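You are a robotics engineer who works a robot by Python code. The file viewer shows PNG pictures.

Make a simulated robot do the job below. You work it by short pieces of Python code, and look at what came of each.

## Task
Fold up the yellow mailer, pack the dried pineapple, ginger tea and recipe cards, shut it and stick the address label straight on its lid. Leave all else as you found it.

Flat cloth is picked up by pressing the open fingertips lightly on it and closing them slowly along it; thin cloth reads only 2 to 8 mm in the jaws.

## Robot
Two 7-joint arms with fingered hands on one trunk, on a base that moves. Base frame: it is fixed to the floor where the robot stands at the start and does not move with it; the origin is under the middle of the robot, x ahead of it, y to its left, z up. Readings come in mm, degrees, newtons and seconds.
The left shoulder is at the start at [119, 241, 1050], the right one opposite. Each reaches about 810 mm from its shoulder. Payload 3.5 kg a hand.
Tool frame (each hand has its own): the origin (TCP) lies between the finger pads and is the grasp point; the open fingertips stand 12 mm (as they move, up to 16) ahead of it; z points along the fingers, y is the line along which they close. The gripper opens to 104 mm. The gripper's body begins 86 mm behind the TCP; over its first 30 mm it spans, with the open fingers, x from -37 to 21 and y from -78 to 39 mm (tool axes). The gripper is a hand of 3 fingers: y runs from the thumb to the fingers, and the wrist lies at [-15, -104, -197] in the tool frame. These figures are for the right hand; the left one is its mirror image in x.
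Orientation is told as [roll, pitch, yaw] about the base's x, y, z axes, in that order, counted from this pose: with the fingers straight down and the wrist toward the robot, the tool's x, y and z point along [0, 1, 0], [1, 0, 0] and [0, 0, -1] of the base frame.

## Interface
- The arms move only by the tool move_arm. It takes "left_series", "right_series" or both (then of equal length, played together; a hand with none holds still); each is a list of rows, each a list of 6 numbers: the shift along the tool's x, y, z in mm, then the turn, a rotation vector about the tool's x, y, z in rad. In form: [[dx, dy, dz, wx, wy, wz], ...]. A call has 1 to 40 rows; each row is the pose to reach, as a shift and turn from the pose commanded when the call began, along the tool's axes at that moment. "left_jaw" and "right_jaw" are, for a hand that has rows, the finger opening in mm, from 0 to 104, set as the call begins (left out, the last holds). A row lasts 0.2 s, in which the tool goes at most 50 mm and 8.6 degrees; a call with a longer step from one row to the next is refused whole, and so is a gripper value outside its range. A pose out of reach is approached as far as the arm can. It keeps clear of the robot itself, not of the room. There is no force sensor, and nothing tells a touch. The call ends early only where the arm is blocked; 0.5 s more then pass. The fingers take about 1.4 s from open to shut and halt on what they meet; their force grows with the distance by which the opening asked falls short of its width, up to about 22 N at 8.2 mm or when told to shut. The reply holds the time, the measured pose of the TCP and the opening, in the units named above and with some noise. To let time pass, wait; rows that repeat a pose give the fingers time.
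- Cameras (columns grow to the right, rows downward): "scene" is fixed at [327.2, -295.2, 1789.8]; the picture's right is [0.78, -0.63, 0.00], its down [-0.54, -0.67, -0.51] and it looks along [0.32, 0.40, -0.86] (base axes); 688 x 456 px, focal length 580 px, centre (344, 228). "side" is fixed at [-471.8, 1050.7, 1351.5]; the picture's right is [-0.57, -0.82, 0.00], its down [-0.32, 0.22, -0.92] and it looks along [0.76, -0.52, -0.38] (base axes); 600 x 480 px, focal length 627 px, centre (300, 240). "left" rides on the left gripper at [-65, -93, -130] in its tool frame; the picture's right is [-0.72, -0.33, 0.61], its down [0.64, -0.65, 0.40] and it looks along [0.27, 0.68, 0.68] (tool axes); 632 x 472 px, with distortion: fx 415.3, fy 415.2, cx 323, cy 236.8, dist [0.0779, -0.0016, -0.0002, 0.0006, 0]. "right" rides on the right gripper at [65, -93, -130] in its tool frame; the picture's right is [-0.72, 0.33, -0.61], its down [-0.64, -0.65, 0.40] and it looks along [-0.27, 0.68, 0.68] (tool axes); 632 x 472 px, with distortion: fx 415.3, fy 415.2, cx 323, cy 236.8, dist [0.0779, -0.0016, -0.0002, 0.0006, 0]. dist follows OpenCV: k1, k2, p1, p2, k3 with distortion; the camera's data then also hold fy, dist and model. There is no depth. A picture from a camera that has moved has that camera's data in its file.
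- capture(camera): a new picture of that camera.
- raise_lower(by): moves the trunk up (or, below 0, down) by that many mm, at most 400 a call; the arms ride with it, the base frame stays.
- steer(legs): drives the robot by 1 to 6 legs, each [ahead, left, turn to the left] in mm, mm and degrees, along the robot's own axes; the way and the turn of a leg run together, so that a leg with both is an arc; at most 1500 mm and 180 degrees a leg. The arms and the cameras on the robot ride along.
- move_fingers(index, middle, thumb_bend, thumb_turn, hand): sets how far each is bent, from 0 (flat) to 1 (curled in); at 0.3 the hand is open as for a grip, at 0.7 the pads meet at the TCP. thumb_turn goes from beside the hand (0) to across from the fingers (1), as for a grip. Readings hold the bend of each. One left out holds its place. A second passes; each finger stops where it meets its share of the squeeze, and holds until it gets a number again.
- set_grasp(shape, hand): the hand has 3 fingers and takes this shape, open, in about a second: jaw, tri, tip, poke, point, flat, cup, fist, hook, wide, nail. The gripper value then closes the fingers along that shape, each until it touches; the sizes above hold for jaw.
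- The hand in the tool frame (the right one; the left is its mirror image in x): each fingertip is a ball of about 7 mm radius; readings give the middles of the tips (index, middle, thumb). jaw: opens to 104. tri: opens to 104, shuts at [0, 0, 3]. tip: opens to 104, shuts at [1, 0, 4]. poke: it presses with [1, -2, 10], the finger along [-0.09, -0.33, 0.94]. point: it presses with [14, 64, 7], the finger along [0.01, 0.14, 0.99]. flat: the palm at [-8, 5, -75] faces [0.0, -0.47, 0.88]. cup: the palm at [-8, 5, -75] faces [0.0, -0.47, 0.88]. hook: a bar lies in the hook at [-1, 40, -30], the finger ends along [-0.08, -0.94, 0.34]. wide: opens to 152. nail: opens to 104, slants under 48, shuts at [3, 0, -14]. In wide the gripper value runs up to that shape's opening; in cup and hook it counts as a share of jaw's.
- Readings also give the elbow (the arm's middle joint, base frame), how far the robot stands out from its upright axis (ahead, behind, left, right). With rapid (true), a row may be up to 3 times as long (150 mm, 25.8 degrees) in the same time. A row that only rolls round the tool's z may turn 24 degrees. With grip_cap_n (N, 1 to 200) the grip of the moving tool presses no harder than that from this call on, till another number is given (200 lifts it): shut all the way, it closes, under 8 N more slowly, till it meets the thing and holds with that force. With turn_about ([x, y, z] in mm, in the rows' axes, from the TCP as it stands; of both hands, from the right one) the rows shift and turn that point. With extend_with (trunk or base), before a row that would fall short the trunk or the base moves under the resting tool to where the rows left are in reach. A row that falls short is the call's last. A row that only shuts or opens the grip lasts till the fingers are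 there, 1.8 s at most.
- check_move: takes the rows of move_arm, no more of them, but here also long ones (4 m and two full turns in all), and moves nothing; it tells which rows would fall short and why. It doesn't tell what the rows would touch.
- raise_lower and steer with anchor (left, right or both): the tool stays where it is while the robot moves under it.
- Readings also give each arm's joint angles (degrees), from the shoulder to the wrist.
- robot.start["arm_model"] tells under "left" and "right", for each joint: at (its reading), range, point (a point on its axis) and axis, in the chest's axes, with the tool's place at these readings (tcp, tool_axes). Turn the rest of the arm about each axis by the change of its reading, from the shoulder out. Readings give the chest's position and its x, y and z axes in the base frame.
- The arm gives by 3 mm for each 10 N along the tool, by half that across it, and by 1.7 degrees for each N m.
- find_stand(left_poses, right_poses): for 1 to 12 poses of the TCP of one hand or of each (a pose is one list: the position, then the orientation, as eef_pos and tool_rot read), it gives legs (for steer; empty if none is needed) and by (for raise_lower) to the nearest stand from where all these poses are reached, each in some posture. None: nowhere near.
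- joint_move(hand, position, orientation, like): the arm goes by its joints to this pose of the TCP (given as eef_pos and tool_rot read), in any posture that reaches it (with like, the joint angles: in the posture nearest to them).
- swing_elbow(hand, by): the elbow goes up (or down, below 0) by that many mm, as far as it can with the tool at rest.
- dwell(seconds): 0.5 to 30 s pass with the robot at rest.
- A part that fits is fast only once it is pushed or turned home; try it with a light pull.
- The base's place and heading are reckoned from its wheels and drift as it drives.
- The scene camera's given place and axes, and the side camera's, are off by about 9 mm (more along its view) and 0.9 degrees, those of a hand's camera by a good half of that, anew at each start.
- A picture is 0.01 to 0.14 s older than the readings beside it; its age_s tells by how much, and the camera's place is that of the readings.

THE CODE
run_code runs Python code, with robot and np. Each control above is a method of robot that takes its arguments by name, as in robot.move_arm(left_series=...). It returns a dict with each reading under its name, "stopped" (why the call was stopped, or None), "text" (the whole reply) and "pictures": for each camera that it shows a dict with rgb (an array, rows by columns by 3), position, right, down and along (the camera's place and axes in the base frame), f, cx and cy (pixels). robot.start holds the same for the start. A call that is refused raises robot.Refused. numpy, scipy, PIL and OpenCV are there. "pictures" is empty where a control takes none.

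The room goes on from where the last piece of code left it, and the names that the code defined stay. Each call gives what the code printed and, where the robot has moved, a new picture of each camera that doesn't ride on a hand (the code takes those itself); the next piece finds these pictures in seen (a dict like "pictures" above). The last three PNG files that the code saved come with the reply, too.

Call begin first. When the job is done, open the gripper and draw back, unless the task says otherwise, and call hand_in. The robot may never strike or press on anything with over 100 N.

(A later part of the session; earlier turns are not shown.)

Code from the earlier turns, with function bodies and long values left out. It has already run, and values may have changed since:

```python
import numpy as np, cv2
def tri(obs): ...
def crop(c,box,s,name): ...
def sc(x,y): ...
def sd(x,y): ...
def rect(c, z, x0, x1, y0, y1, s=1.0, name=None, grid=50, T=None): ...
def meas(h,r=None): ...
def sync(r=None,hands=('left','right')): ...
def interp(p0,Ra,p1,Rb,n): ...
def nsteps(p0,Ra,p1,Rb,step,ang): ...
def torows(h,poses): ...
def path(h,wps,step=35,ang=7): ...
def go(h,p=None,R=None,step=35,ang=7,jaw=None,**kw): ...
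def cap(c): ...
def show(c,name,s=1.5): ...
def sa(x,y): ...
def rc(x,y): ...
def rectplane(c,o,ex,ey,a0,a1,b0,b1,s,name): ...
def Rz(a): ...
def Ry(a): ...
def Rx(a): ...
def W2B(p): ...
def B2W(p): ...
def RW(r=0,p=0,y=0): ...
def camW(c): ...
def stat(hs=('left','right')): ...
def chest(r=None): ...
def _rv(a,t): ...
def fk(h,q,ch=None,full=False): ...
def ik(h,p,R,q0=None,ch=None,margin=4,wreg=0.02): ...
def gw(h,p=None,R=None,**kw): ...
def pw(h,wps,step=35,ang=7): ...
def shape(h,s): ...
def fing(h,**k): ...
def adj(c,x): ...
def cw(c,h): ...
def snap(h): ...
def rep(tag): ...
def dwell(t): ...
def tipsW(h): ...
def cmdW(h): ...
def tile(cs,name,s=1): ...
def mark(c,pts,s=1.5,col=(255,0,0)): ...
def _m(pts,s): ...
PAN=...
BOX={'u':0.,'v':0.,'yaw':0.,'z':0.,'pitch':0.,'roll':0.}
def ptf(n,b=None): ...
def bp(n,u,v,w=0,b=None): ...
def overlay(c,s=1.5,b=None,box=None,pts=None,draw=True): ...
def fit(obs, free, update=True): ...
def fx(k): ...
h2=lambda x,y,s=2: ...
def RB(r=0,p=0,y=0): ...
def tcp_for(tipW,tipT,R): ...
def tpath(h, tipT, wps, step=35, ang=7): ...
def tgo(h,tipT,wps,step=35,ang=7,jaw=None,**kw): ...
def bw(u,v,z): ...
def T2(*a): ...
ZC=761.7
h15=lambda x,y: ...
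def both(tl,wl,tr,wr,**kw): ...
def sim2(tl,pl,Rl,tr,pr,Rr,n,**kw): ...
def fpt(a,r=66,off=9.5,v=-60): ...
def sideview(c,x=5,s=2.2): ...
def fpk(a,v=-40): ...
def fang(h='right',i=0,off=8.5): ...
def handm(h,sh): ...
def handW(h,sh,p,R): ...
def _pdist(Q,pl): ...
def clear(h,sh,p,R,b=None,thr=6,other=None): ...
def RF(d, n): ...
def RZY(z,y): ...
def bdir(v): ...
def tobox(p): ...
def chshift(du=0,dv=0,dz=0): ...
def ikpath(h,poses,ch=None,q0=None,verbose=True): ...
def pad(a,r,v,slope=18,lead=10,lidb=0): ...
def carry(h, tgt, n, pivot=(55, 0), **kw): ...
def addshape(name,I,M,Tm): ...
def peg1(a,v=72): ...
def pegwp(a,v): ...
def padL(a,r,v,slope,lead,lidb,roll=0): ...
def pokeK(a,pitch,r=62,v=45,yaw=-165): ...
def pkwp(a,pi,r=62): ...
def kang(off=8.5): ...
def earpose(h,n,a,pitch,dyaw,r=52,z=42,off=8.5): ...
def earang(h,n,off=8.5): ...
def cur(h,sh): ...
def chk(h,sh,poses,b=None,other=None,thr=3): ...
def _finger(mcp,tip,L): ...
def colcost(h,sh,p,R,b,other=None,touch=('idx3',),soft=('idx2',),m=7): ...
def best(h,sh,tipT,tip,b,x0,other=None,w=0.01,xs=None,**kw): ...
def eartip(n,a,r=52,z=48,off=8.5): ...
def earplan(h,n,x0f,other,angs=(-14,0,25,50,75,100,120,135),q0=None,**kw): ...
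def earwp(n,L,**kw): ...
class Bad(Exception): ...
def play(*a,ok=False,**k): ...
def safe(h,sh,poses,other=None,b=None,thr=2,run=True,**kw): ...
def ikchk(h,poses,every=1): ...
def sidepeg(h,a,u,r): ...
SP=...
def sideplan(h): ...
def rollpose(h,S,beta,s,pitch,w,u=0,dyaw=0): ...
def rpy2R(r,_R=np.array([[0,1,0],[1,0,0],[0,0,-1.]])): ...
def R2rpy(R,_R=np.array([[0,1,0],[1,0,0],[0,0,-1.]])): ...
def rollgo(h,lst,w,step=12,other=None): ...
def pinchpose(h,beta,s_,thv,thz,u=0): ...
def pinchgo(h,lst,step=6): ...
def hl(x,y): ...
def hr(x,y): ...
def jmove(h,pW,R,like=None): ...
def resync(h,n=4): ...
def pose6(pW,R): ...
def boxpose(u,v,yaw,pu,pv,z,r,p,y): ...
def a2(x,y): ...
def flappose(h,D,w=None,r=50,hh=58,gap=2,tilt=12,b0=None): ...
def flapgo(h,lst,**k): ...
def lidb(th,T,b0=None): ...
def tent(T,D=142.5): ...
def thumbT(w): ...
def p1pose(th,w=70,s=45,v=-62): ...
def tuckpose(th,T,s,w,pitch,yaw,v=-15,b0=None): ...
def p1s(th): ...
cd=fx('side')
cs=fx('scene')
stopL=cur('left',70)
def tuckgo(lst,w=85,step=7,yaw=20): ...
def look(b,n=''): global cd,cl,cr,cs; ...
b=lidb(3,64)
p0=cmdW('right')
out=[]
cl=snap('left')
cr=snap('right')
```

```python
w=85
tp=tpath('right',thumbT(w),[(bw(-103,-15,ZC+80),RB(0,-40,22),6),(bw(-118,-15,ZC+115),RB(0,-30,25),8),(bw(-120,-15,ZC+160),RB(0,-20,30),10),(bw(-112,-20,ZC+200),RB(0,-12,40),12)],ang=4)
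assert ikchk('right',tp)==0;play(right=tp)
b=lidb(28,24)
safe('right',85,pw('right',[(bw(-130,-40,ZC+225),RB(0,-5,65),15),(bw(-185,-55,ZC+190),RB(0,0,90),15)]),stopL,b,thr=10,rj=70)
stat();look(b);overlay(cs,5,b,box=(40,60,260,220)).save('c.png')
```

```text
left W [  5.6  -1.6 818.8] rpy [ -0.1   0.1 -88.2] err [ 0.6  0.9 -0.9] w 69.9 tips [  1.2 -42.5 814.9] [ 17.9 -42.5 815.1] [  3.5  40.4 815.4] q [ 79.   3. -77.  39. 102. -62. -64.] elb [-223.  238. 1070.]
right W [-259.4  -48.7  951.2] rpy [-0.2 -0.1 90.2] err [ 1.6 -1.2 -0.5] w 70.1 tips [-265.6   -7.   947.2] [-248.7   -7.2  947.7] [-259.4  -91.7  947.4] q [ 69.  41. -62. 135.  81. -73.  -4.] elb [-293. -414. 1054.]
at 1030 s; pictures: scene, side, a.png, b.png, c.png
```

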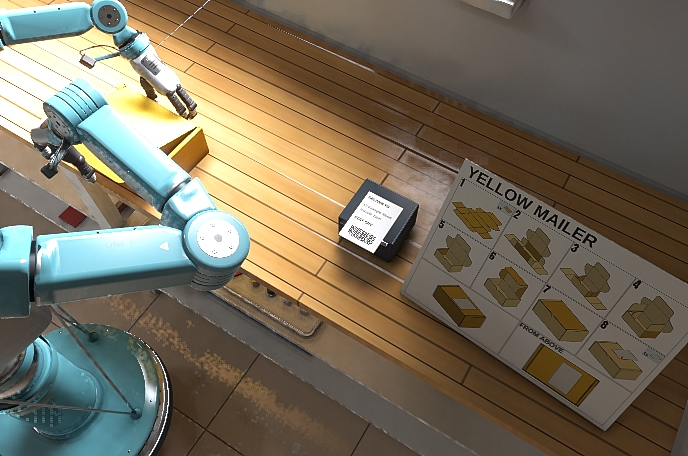

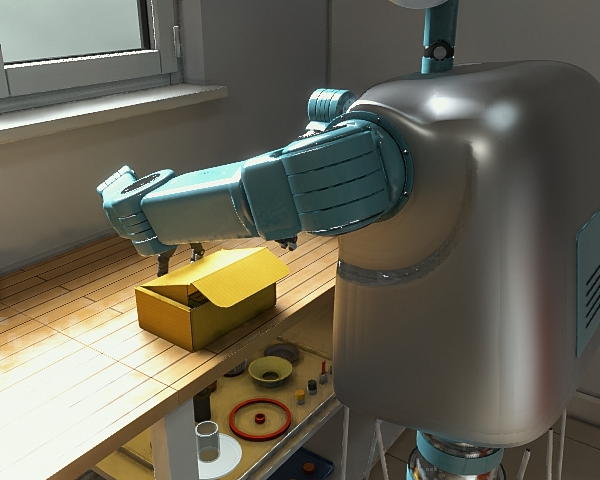

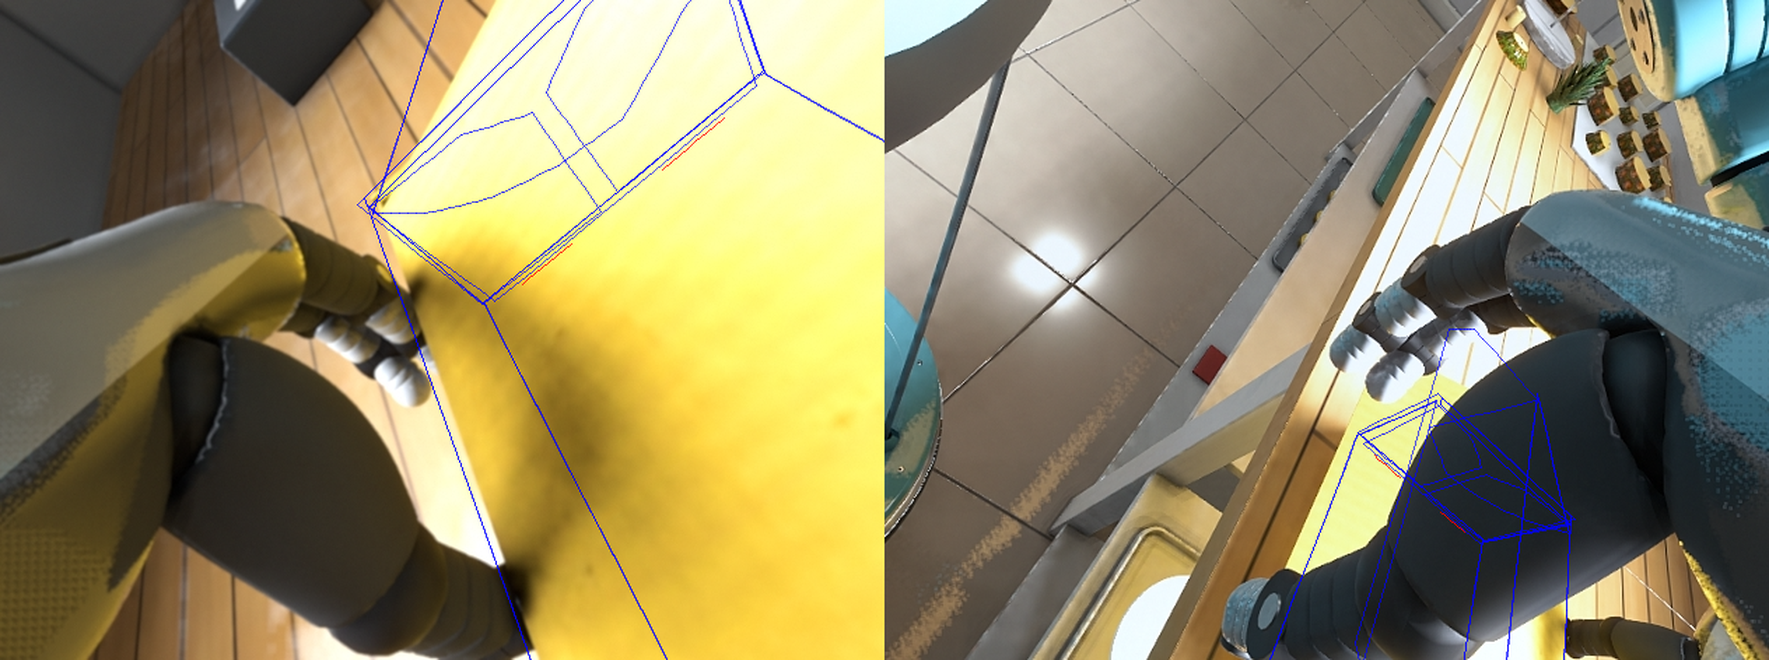

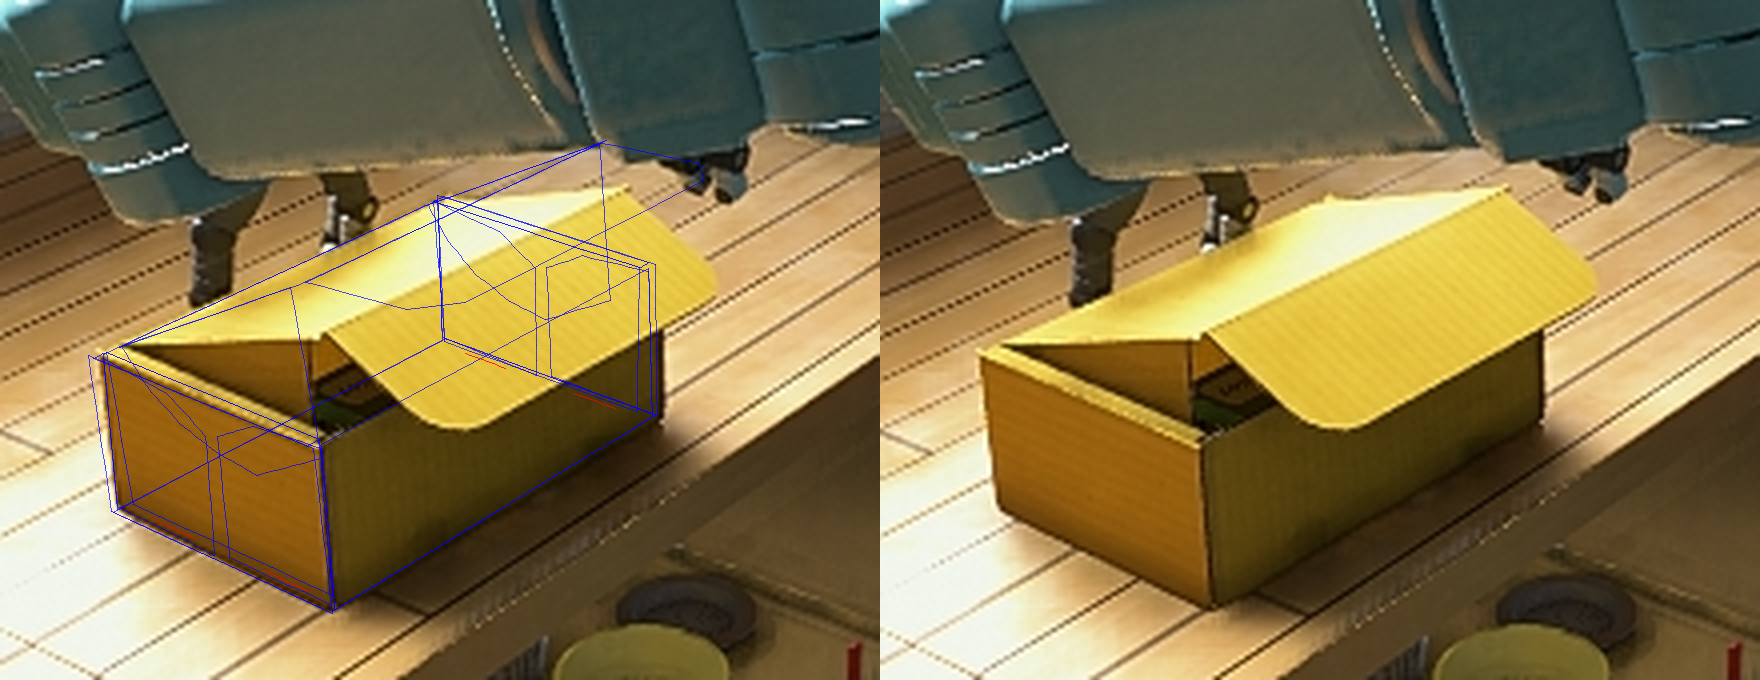

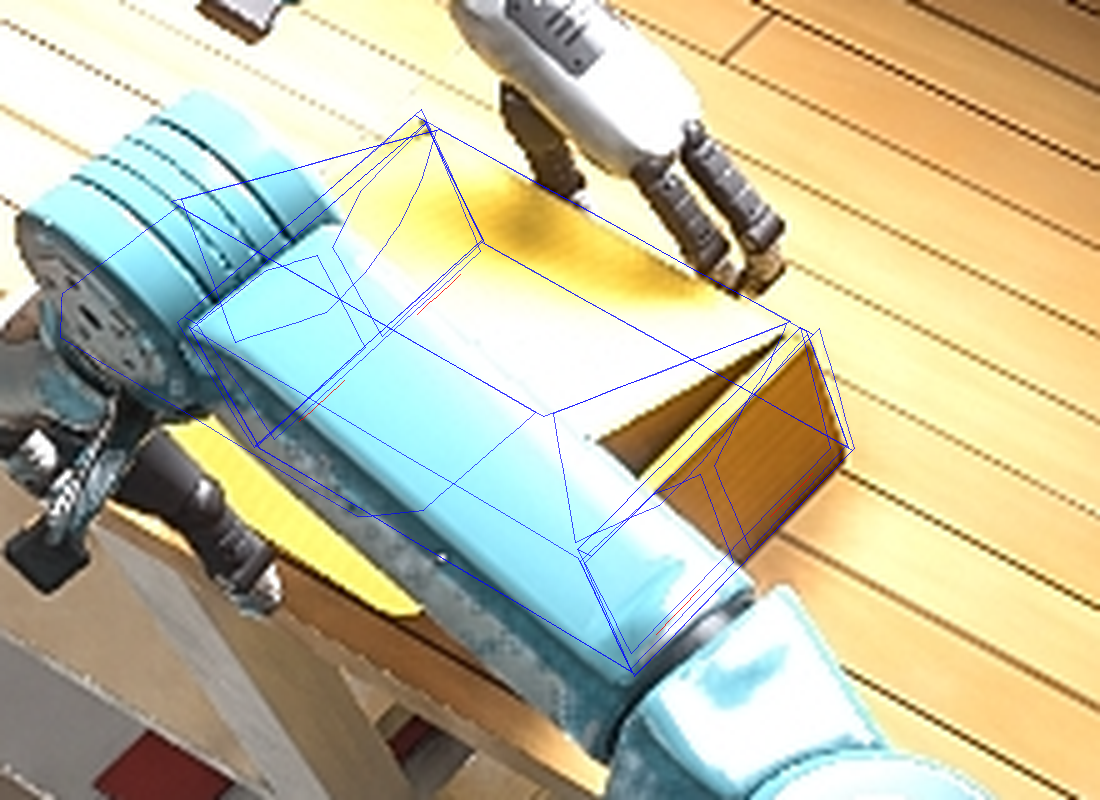

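```python
def sd4(x,y): return (110+x/4,200+y/4)
BOX.update(Ld=71,T=38)
fit([(cd,('Ld',291,99),sd4(319,333)),(cd,('Ld',291,-99),sd4(628,186)),(cd,('T',366,78),sd4(478,427)),(cd,('T',366,-78),sd4(716,293)),(cd,('B',-71,110.5),sd4(333,608)),(cd,('B',71,110.5),sd4(118,510)),(cd,('B',-71,-110.5),sd4(663,420)),(cd,('SL',72,192),sd4(98,352)),(cd,('SL',-72,192),sd4(322,445)),
(cs,('B',-71,-110.5),(40+633/5,60+675/5)),(cs,('B',71,-110.5),(40+849/5,60+450/5)),(cs,('T',366,-78),(40+385/5,60+612/5))],['u','v','yaw','Ld','T','SL'])
print(tobox(bp('T',366,0)),180-BOX['K']-BOX['Ld'])
MC=(-11-1-7.8,47,-9)   # contact point on the middle finger's side, jaw 70
def edgepose(th,T,gap=0,roll=0):
    b=lidb(th,T);t=bp('T',366+gap,-10,0,b);R=RB(roll,0,90);return b,tcp_for(t,MC,R),R
for th,T in [(18,38),(22,50),(28,65),(34,80),(39,95),(43,108)]:
    b,p,R=edgepose(th,T);print(th,T,tobox(bp('T',366,0,0,b)).round(),tobox(B2W(p)).round(),clear('right',70,p,R,b,8,stopL),ik('right',p,R)[0].round())
tile([overlay(cd,4,box=(110,200,330,370)),overlay(cs,4,box=(40,60,260,230))],'b.png')
```

```text
{'u': -78.0, 'v': 6.8, 'yaw': -0.7, 'Ld': 69.2, 'T': 40.5, 'SL': 90.7} res [-0.3  0.8 -0.2  0.1  0.2 -0.7 -0.1 -0.  -0.3  1.3 -0.2  0.3 -0.6 -0.7
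  0.2 -0.1 -0.1  0.2 -0.6  1.   0.4  1.3  1.2 -0.1]
[-133.1   -0.    98. ] 18.806280406995043
18 38 [-135.   -0.   98.] [-154.  -57.   89.] {'T': ('mid2', -2)} [ 59.  42. -69. 124.  71. -64. -16.]
22 50 [-127.    0.   98.] [-147.  -57.   89.] {'T': ('mid2', -2)} [ 59.  41. -69. 122.  72. -64. -18.]
28 65 [-114.   -0.  101.] [-134.  -57.   92.] {'T': ('mid2', -2)} [ 60.  40. -68. 120.  74. -64. -20.]
34 80 [-99.   0. 105.] [-119.  -57.   96.] {'T': ('mid2', -2)} [ 61.  39. -68. 117.  76. -65. -22.]
39 95 [-82.  -0. 106.] [-102.  -57.   97.] {'T': ('mid2', -2)} [ 62.  38. -67. 113.  78. -65. -25.]
43 108 [-65.   0. 108.] [-85. -57.  99.] {'F': ('mid3', 6), 'T': ('mid2', -2)} [ 63.  37. -66. 109.  80. -66. -27.]
at 1030 s; pictures: b.png
```

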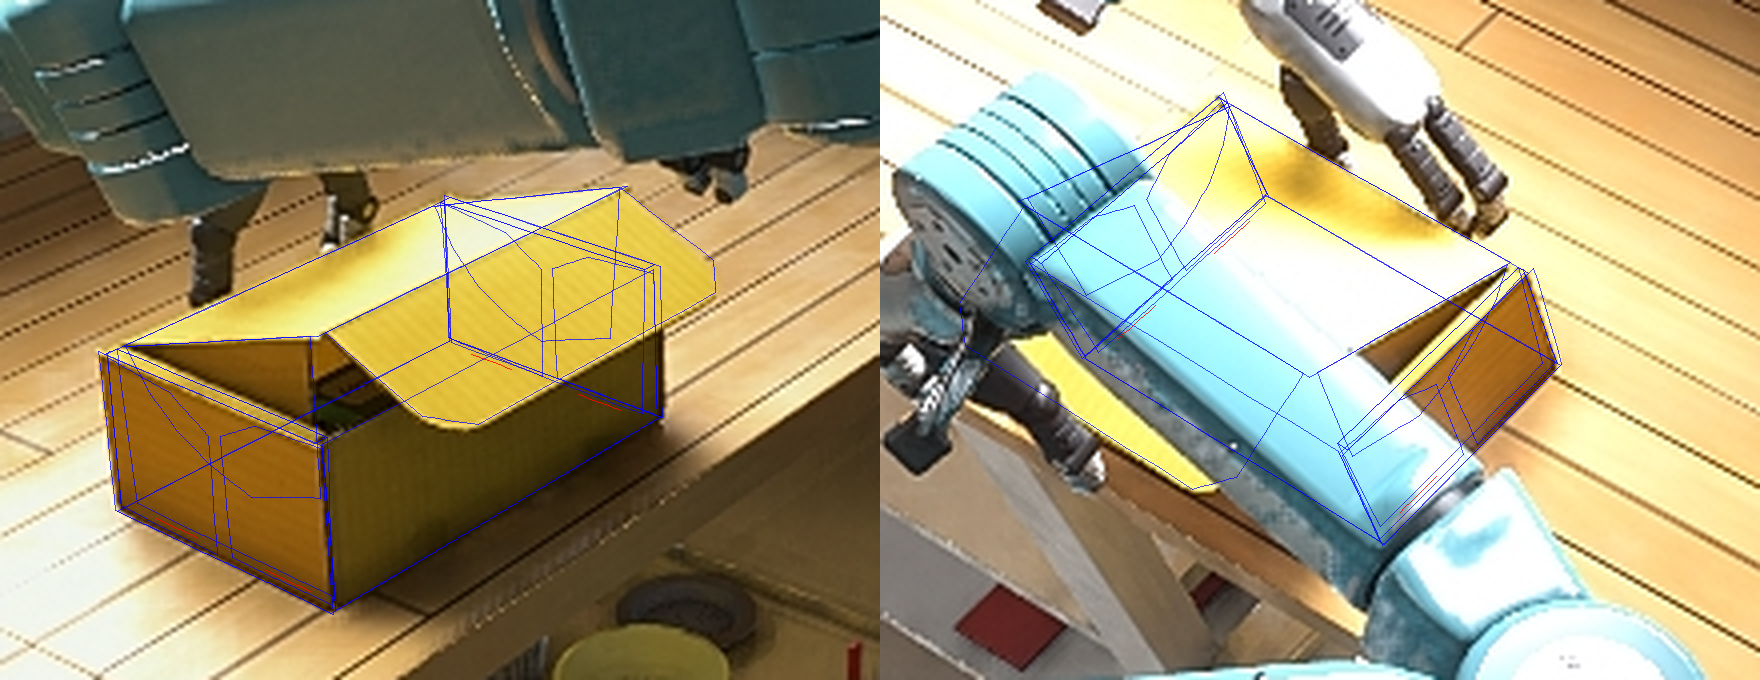

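```python
MC=(-11-1-8.5,45,-5)
b,p,R=edgepose(18.8,40.5,gap=8)
safe('right',70,path('right',[(W2B(B2W(p)+[-15,0,30]),R,20),(p,R,10)]),stopL,thr=4)
out=[overlay(fx('side'),4,box=(110,200,330,370))]
for lst in ([(19,40.5),(22,50),(27,63)],[(33,80)]):
    ps=path('right',[(edgepose(*a)[1],R,5) for a in lst]);assert ikchk('right',ps)==0;play(right=ps)
    b=edgepose(*lst[-1])[0];out.append(overlay(fx('side'),4,b,box=(110,200,330,370)));print([tobox(x).round(1) for x in tipsW('right')])
out.append(overlay(snap('right'),1,b).resize((880,680)));tile(out,'b.png');stat()
```

```text
[array([-144.8,  -14.9,   92.5]), array([-128.6,  -15. ,   92.7]), array([-138.2,  -99.6,   92.7])]
[array([-127.5,  -14.5,   93. ]), array([-111. ,  -13.8,   93.7]), array([-121.1,  -99.2,   93.4])]
left W [  5.9  -1.4 819. ] rpy [ -0.1   0.1 -88. ] err [ 0.9  1.1 -0.7] w 69.9 tips [  2.5 -41.7 814.3] [ 18.3 -42.3 815.3] [  5.3  40.  815.5] q [ 79.   3. -77.  38. 102. -62. -64.] elb [-223.  239. 1070.]
right W [-199.8  -48.   858.8] rpy [ 0.1  0.  89.7] err [-1.1 -1.2  0.3] w 69.6 tips [-205.7   -6.2  854.7] [-189.2   -5.7  855.4] [-200.3  -91.   855.1] q [ 62.  39. -68. 117.  77. -64. -22.] elb [-302. -405. 1024.]
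at 1036 s; pictures: scene, side, b.png
```

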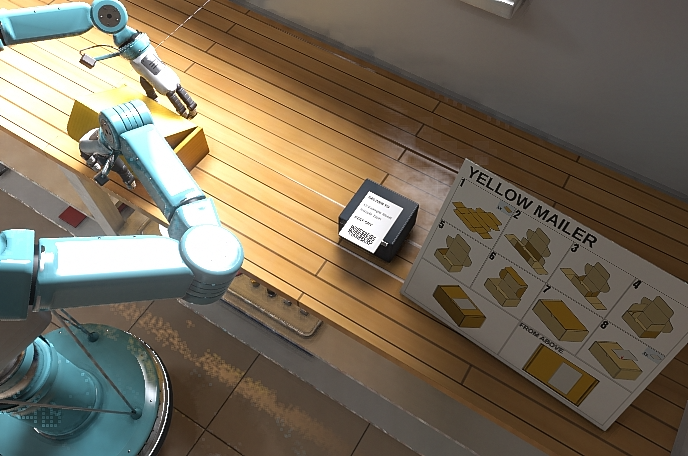

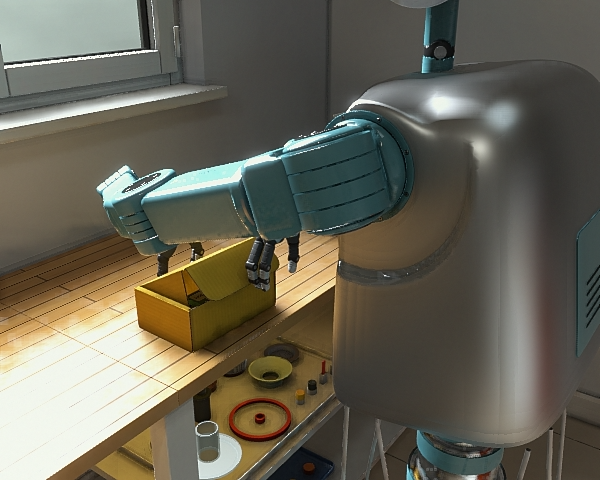

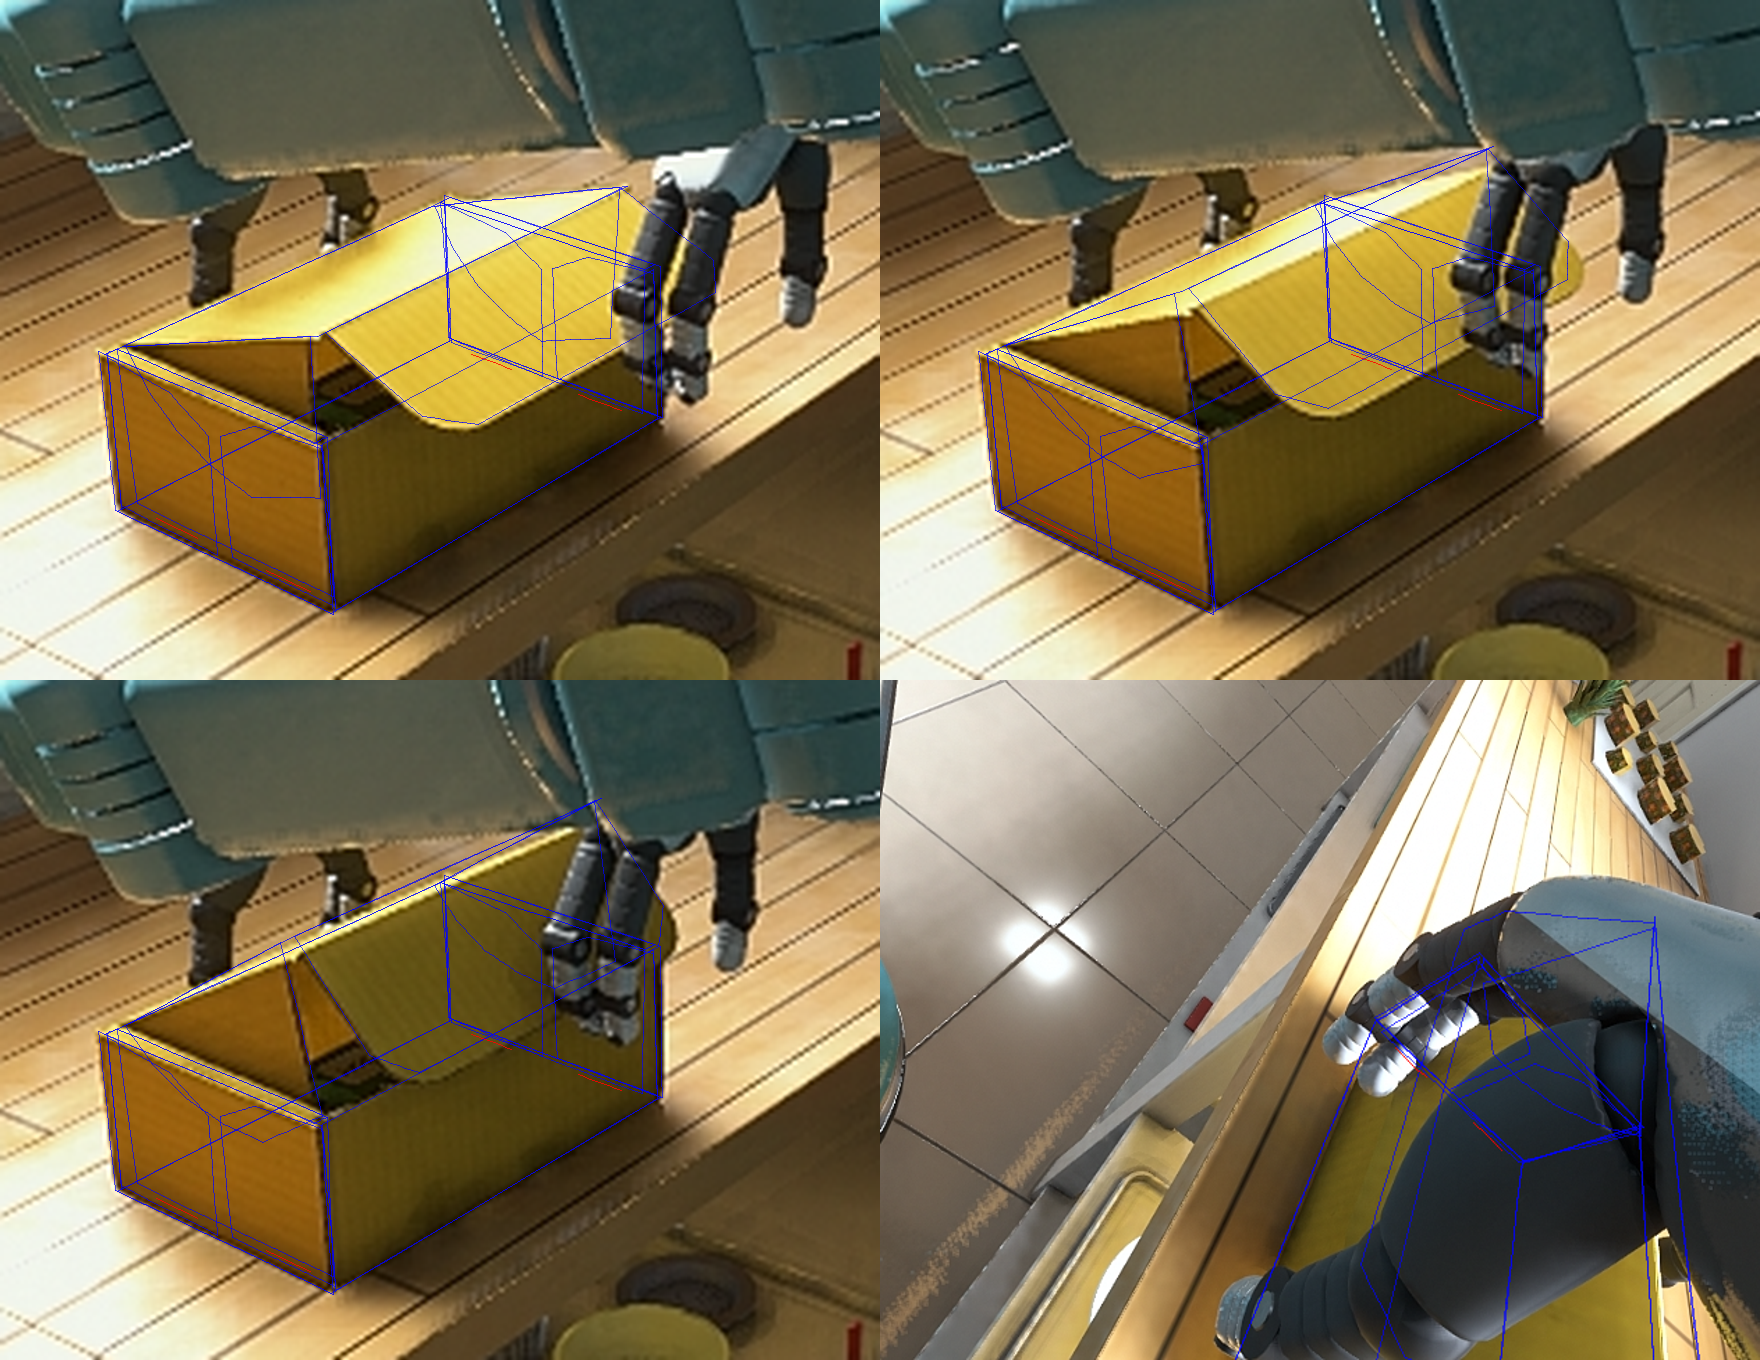

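```python
ps=path('right',[(edgepose(*a)[1],R,5) for a in [(37,95),(40,108)]]);ps=ps+path('right',[])
ps.append((W2B(B2W(ps[-1][0])+[3,0,0]),R))
assert ikchk('right',ps)==0;play(right=ps);b=edgepose(40,108)[0]
print([tobox(x).round(1) for x in tipsW('right')]);stat();look(b);overlay(cs,5,b,box=(40,60,260,220)).save('c.png')
```

```text
[array([-90.2, -14.7,  91.3]), array([-73.7, -14. ,  92. ]), array([-83.9, -99.3,  91.9])]
left W [  5.9  -1.5 819. ] rpy [ -0.1   0.1 -88. ] err [ 0.9  1.  -0.7] w 69.9 tips [  2.4 -41.8 814.3] [ 18.3 -42.4 815.3] [  5.3  39.9 815.5] q [ 79.   3. -77.  38. 102. -62. -64.] elb [-223.  239. 1070.]
right W [-162.6  -48.6  857.2] rpy [ 0.1  0.1 89.6] err [-0.  -1.4 -0.3] w 69.7 tips [-168.4   -6.8  853. ] [-151.9   -6.3  853.7] [-163.1  -91.6  853.6] q [ 64.  36. -67. 108.  80. -65. -28.] elb [-293. -391. 1026.]
at 1038 s; pictures: scene, side, a.png, b.png, c.png
```

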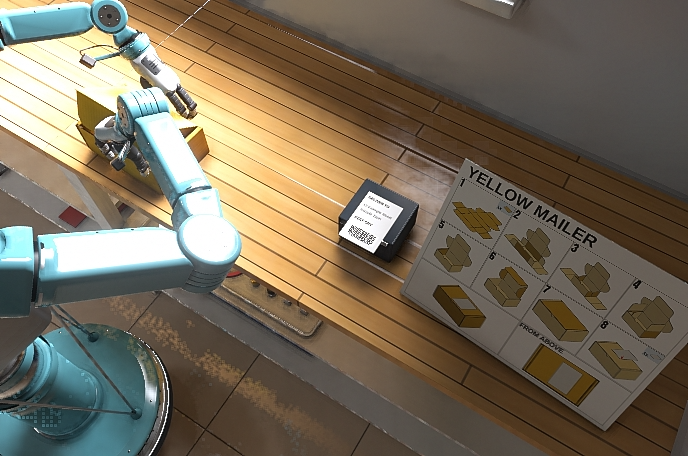

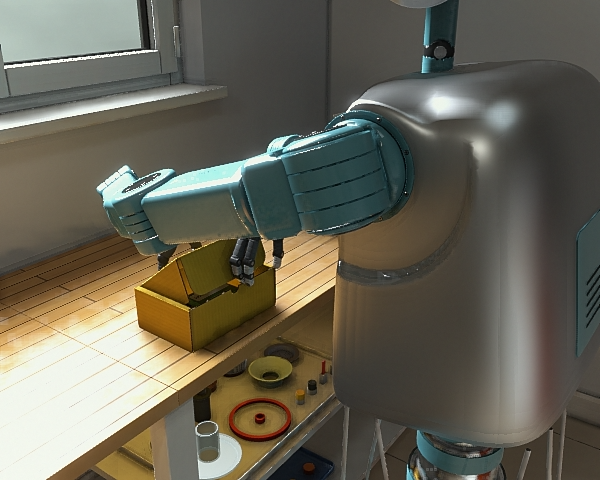

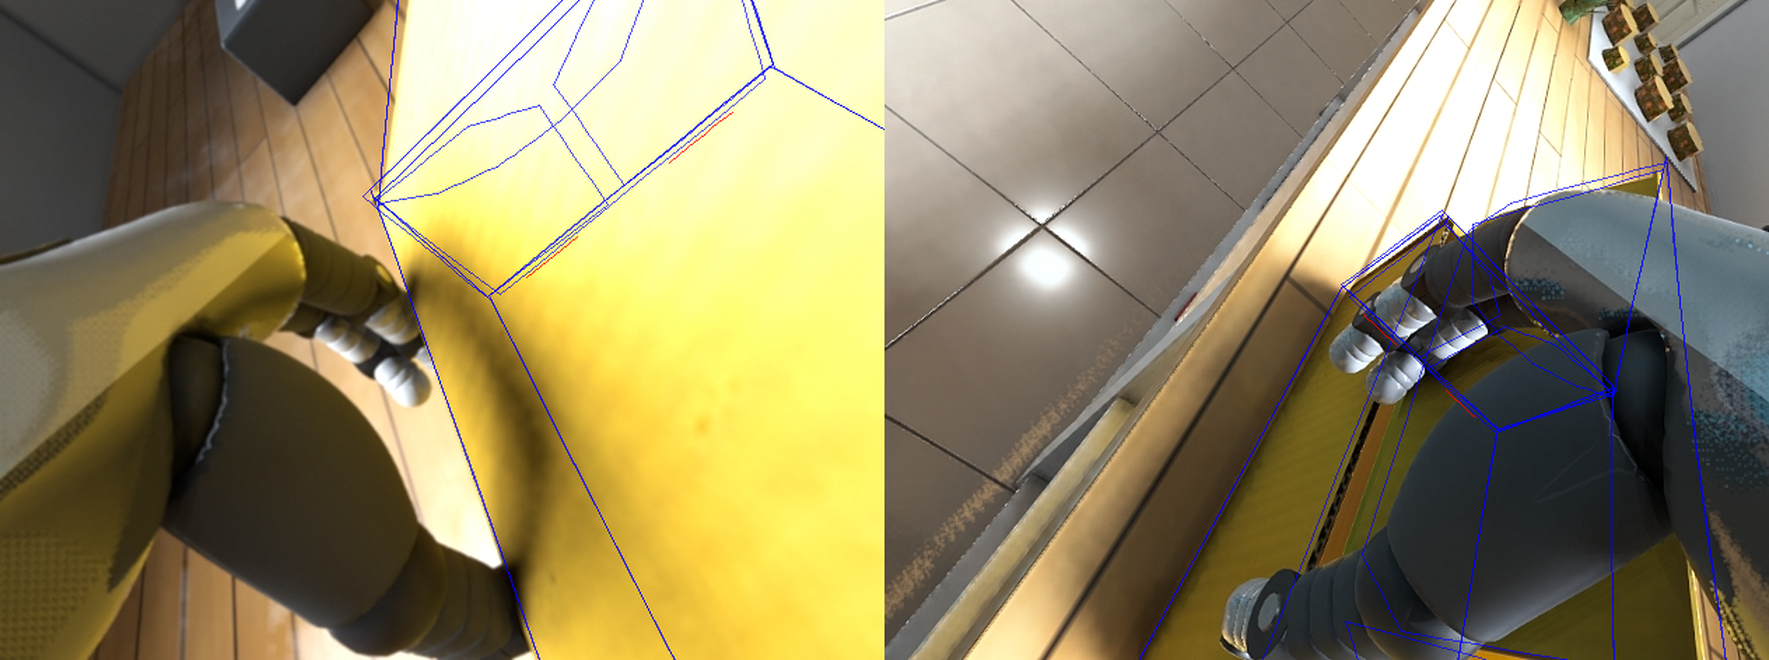

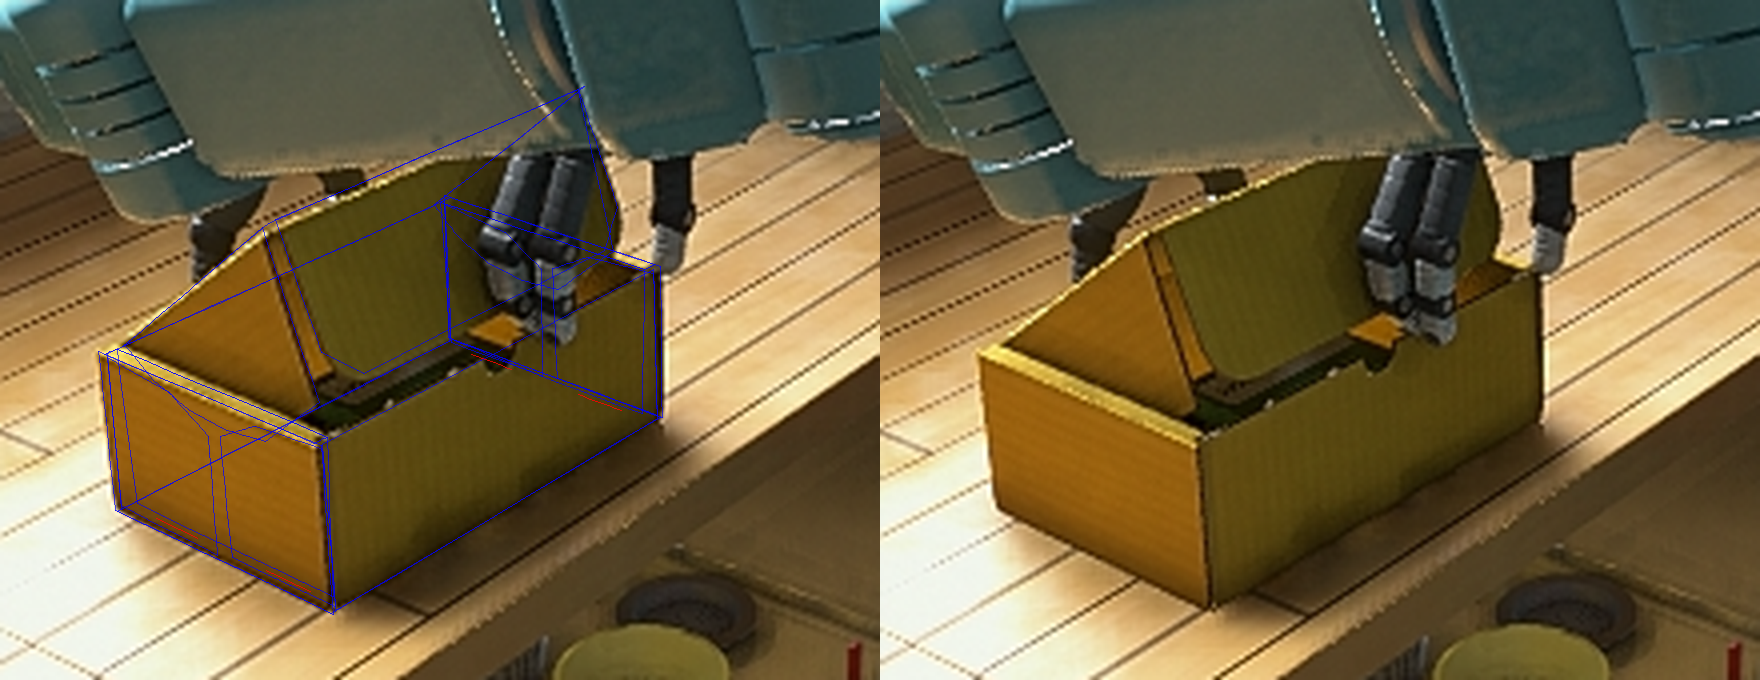

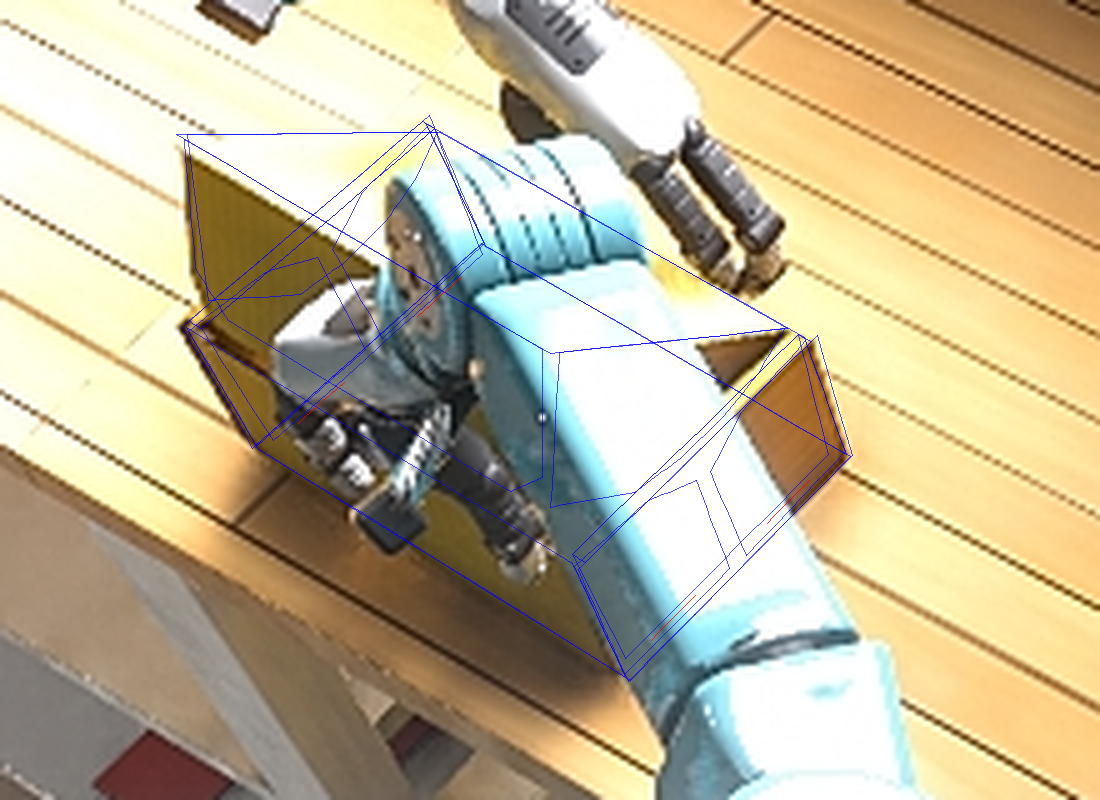

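```python
import inspect
b=lidb(38.5,106.5);look(b);stat(['left','right'])
print(PAN.keys() if hasattr(PAN,'keys') else PAN)
print(MC,SP.keys() if hasattr(SP,'keys') else SP)
```

```text
left W [  5.9  -1.5 819. ] rpy [ -0.1   0.1 -88. ] err [ 0.9  1.  -0.7] w 69.9 tips [  2.4 -41.8 814.3] [ 18.3 -42.4 815.3] [  5.3  39.9 815.5] q [ 79.   3. -77.  38. 102. -62. -64.] elb [-223.  239. 1070.]
right W [-162.6  -48.6  857.2] rpy [ 0.1  0.1 89.6] err [-0.  -1.4 -0.3] w 69.7 tips [-168.4   -6.8  853. ] [-151.9   -6.3  853.7] [-163.1  -91.6  853.6] q [ 64.  36. -67. 108.  80. -65. -28.] elb [-293. -391. 1026.]
dict_keys(['B', 'F', 'K', 'Ld', 'T', 'FL', 'KL', 'SL', 'PL', 'IL', 'DL', 'FR', 'KR', 'SR', 'PR', 'IR', 'DR'])
(-20.5, 45, -5) [(0, -52, 250), (5, -48, 248), (10, -40, 245), (20, -32, 240), (30, -28, 236), (45, -25, 232), (60, -25, 230), (75, -25, 228), (85, -25, 226), (90, -25, 226)]
at 1038 s; pictures: a.png, b.png
```

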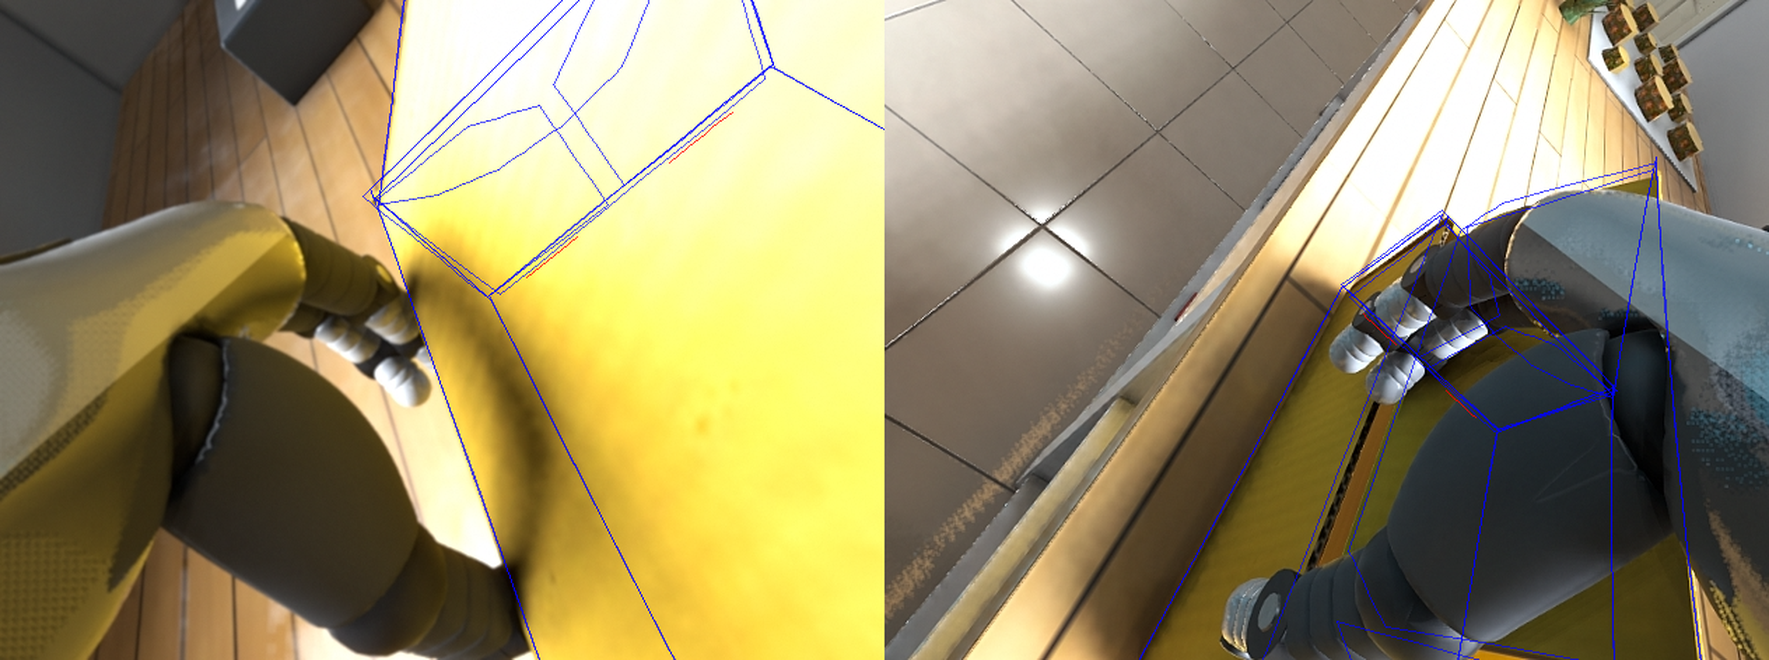

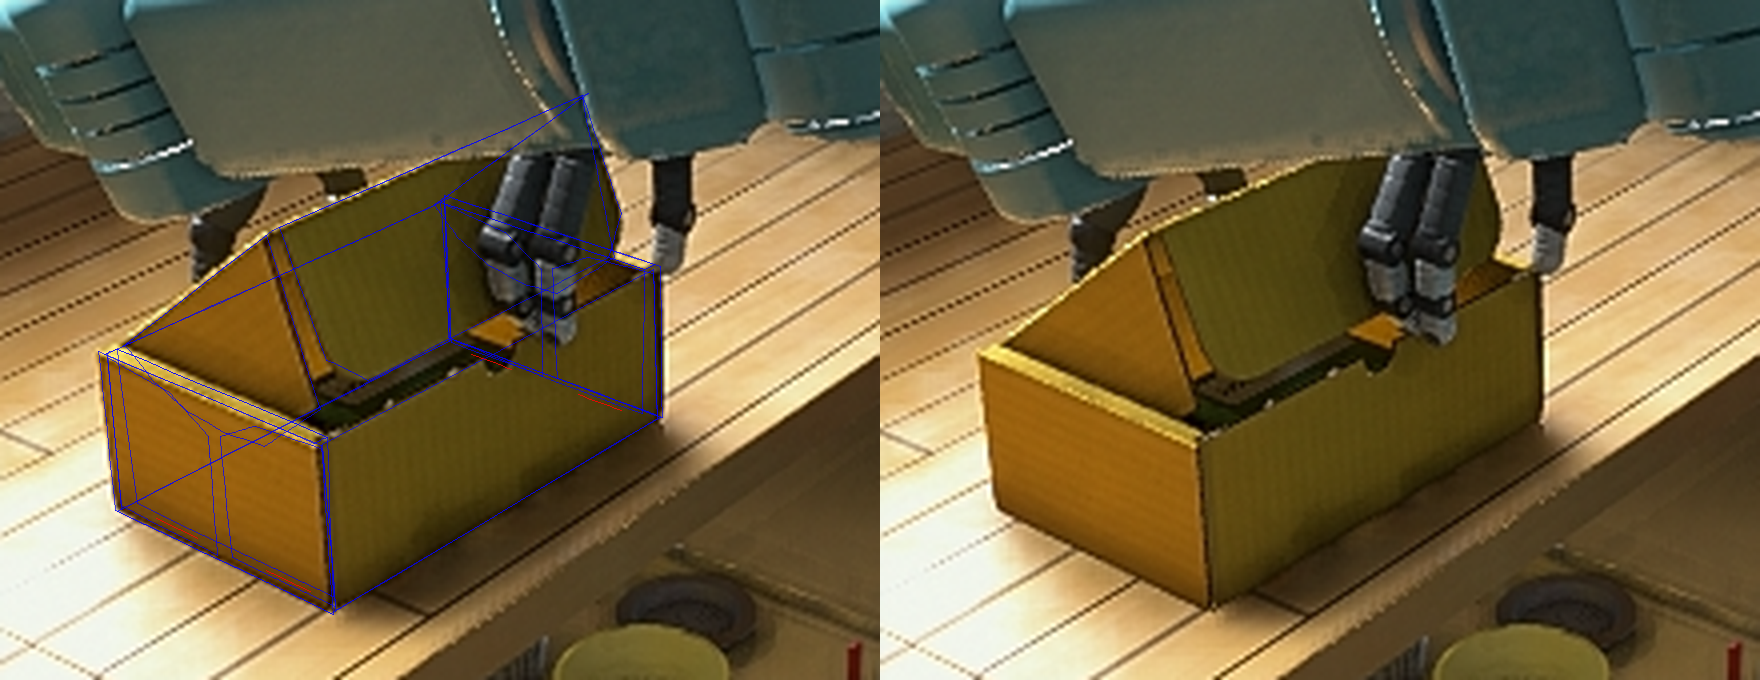

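```python
p0,R0r=cmdW('right') if isinstance(cmdW('right'),tuple) else (cmdW('right'),None)
print(p0,[tobox(x).round(1) for x in tipsW('right')])
Rr=RB(0,0,90)
wp=[(p0+bdir([3,0,0]),Rr,3),(p0+bdir([3,14,-2]),Rr,3)]
ps=path('right',wp);print(len(ps),ikchk('right',ps))
play(right=ps,rj=70)
print([tobox(x).round(1) for x in tipsW('right')])
look(lidb(36,108))
```

```text
[-162.6  -47.2  857.5] [array([-90.2, -14.7,  91.3]), array([-73.7, -14. ,  92. ]), array([-83.9, -99.3,  91.9])]
right hand would fall short: row 10, 11, 12, 13, 14, 15, 16, 17, 18, 19, 20, 21, 22, 23, 24, 25, 26, 27, 28, 29, 30, 31, 32, 33, 34, 35, 36, 37, 38, 39, 40 (row 10: joint 4 at its end (1 is at the shoulder); short by 20.0 mm and 0.0 degrees; another posture of the arm reaches the last pose; with extend_with the robot looks for a place from which the rows are in reach)
right fingertips at the last pose, as now bent (base frame): [[-177.0, 3.0, 851.0], [-161.0, 8.0, 851.0], [-145.0, -76.0, 852.0]]
275 99
NOTE right hand out of reach, approached as far as the arm can row 19 (row 19: joint 4 at its end (1 is at the shoulder); short by 4.0 mm and 0.0 degrees)
STOPPED None
left W [  5.6  -1.7 818.9] rpy [ -0.1   0.1 -88. ] err [ 0.6  0.8 -0.8] w 69.6 tips [  0.8 -42.4 814.8] [ 18.  -42.5 815.2] [  3.5  41.  815.5] q [ 79.   3. -77.  39. 102. -62. -64.] elb [-223.  235. 1069.]
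right W [-319.  -121.7  856.6] rpy [ 0.1 -0.1 89.3] err [0. 0. 0.] w 70.1 tips [-324.6  -80.   852.6] [-308.1  -79.6  853.3] [-319.7 -164.7  852.8] q [ 49.  63. -67. 144.  69. -58. -16.] elb [-400. -488. 1052.]
Traceback (most recent call last):
  File "code170", line 6, in <module>
    play(right=ps,rj=70)
    ~~~~^^^^^^^^^^^^^^^^
Bad: move fell short or was stopped
at 1050 s; pictures: scene, side
```

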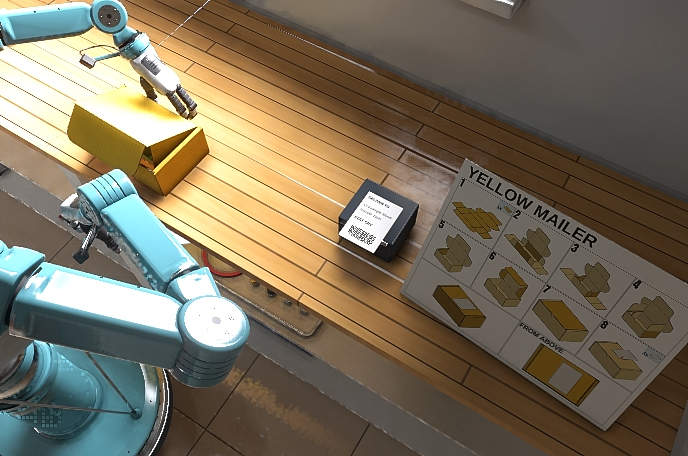

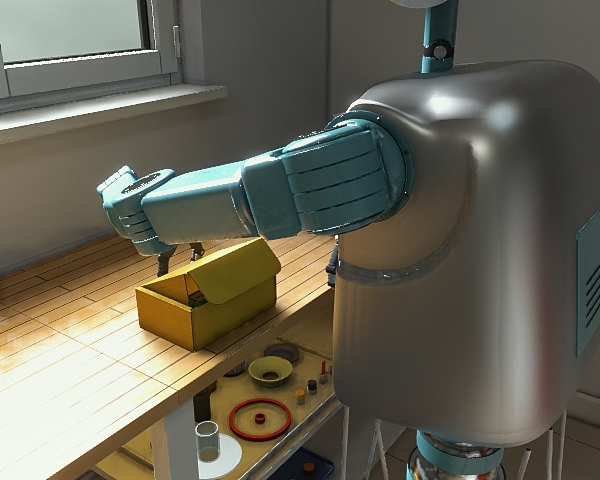

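```python
print(bdir([3,0,0]),bdir(np.array([3.,0,0])),wp[0][0],wp[1][0])
resync() if len(inspect.signature(resync).parameters)==0 else resync('right')
print(cmdW('right'))
look(lidb(28,82))
tile([overlay(cs,4,lidb(28,82),box=(40,60,240,220)),overlay(cs,4,lidb(28,82),box=(40,60,240,220),draw=False)],'c.png')
```

```text
[ 3. -0.  0.] [ 3. -0.  0.] [-159.6  -47.2  857.5] [-159.4  -33.2  855.5]
resync right [0.  0.2 0. ] [ 0. -0.  0.]
[-318.9 -121.6  856.6]
at 1052 s; pictures: scene, side, a.png, b.png, c.png
```

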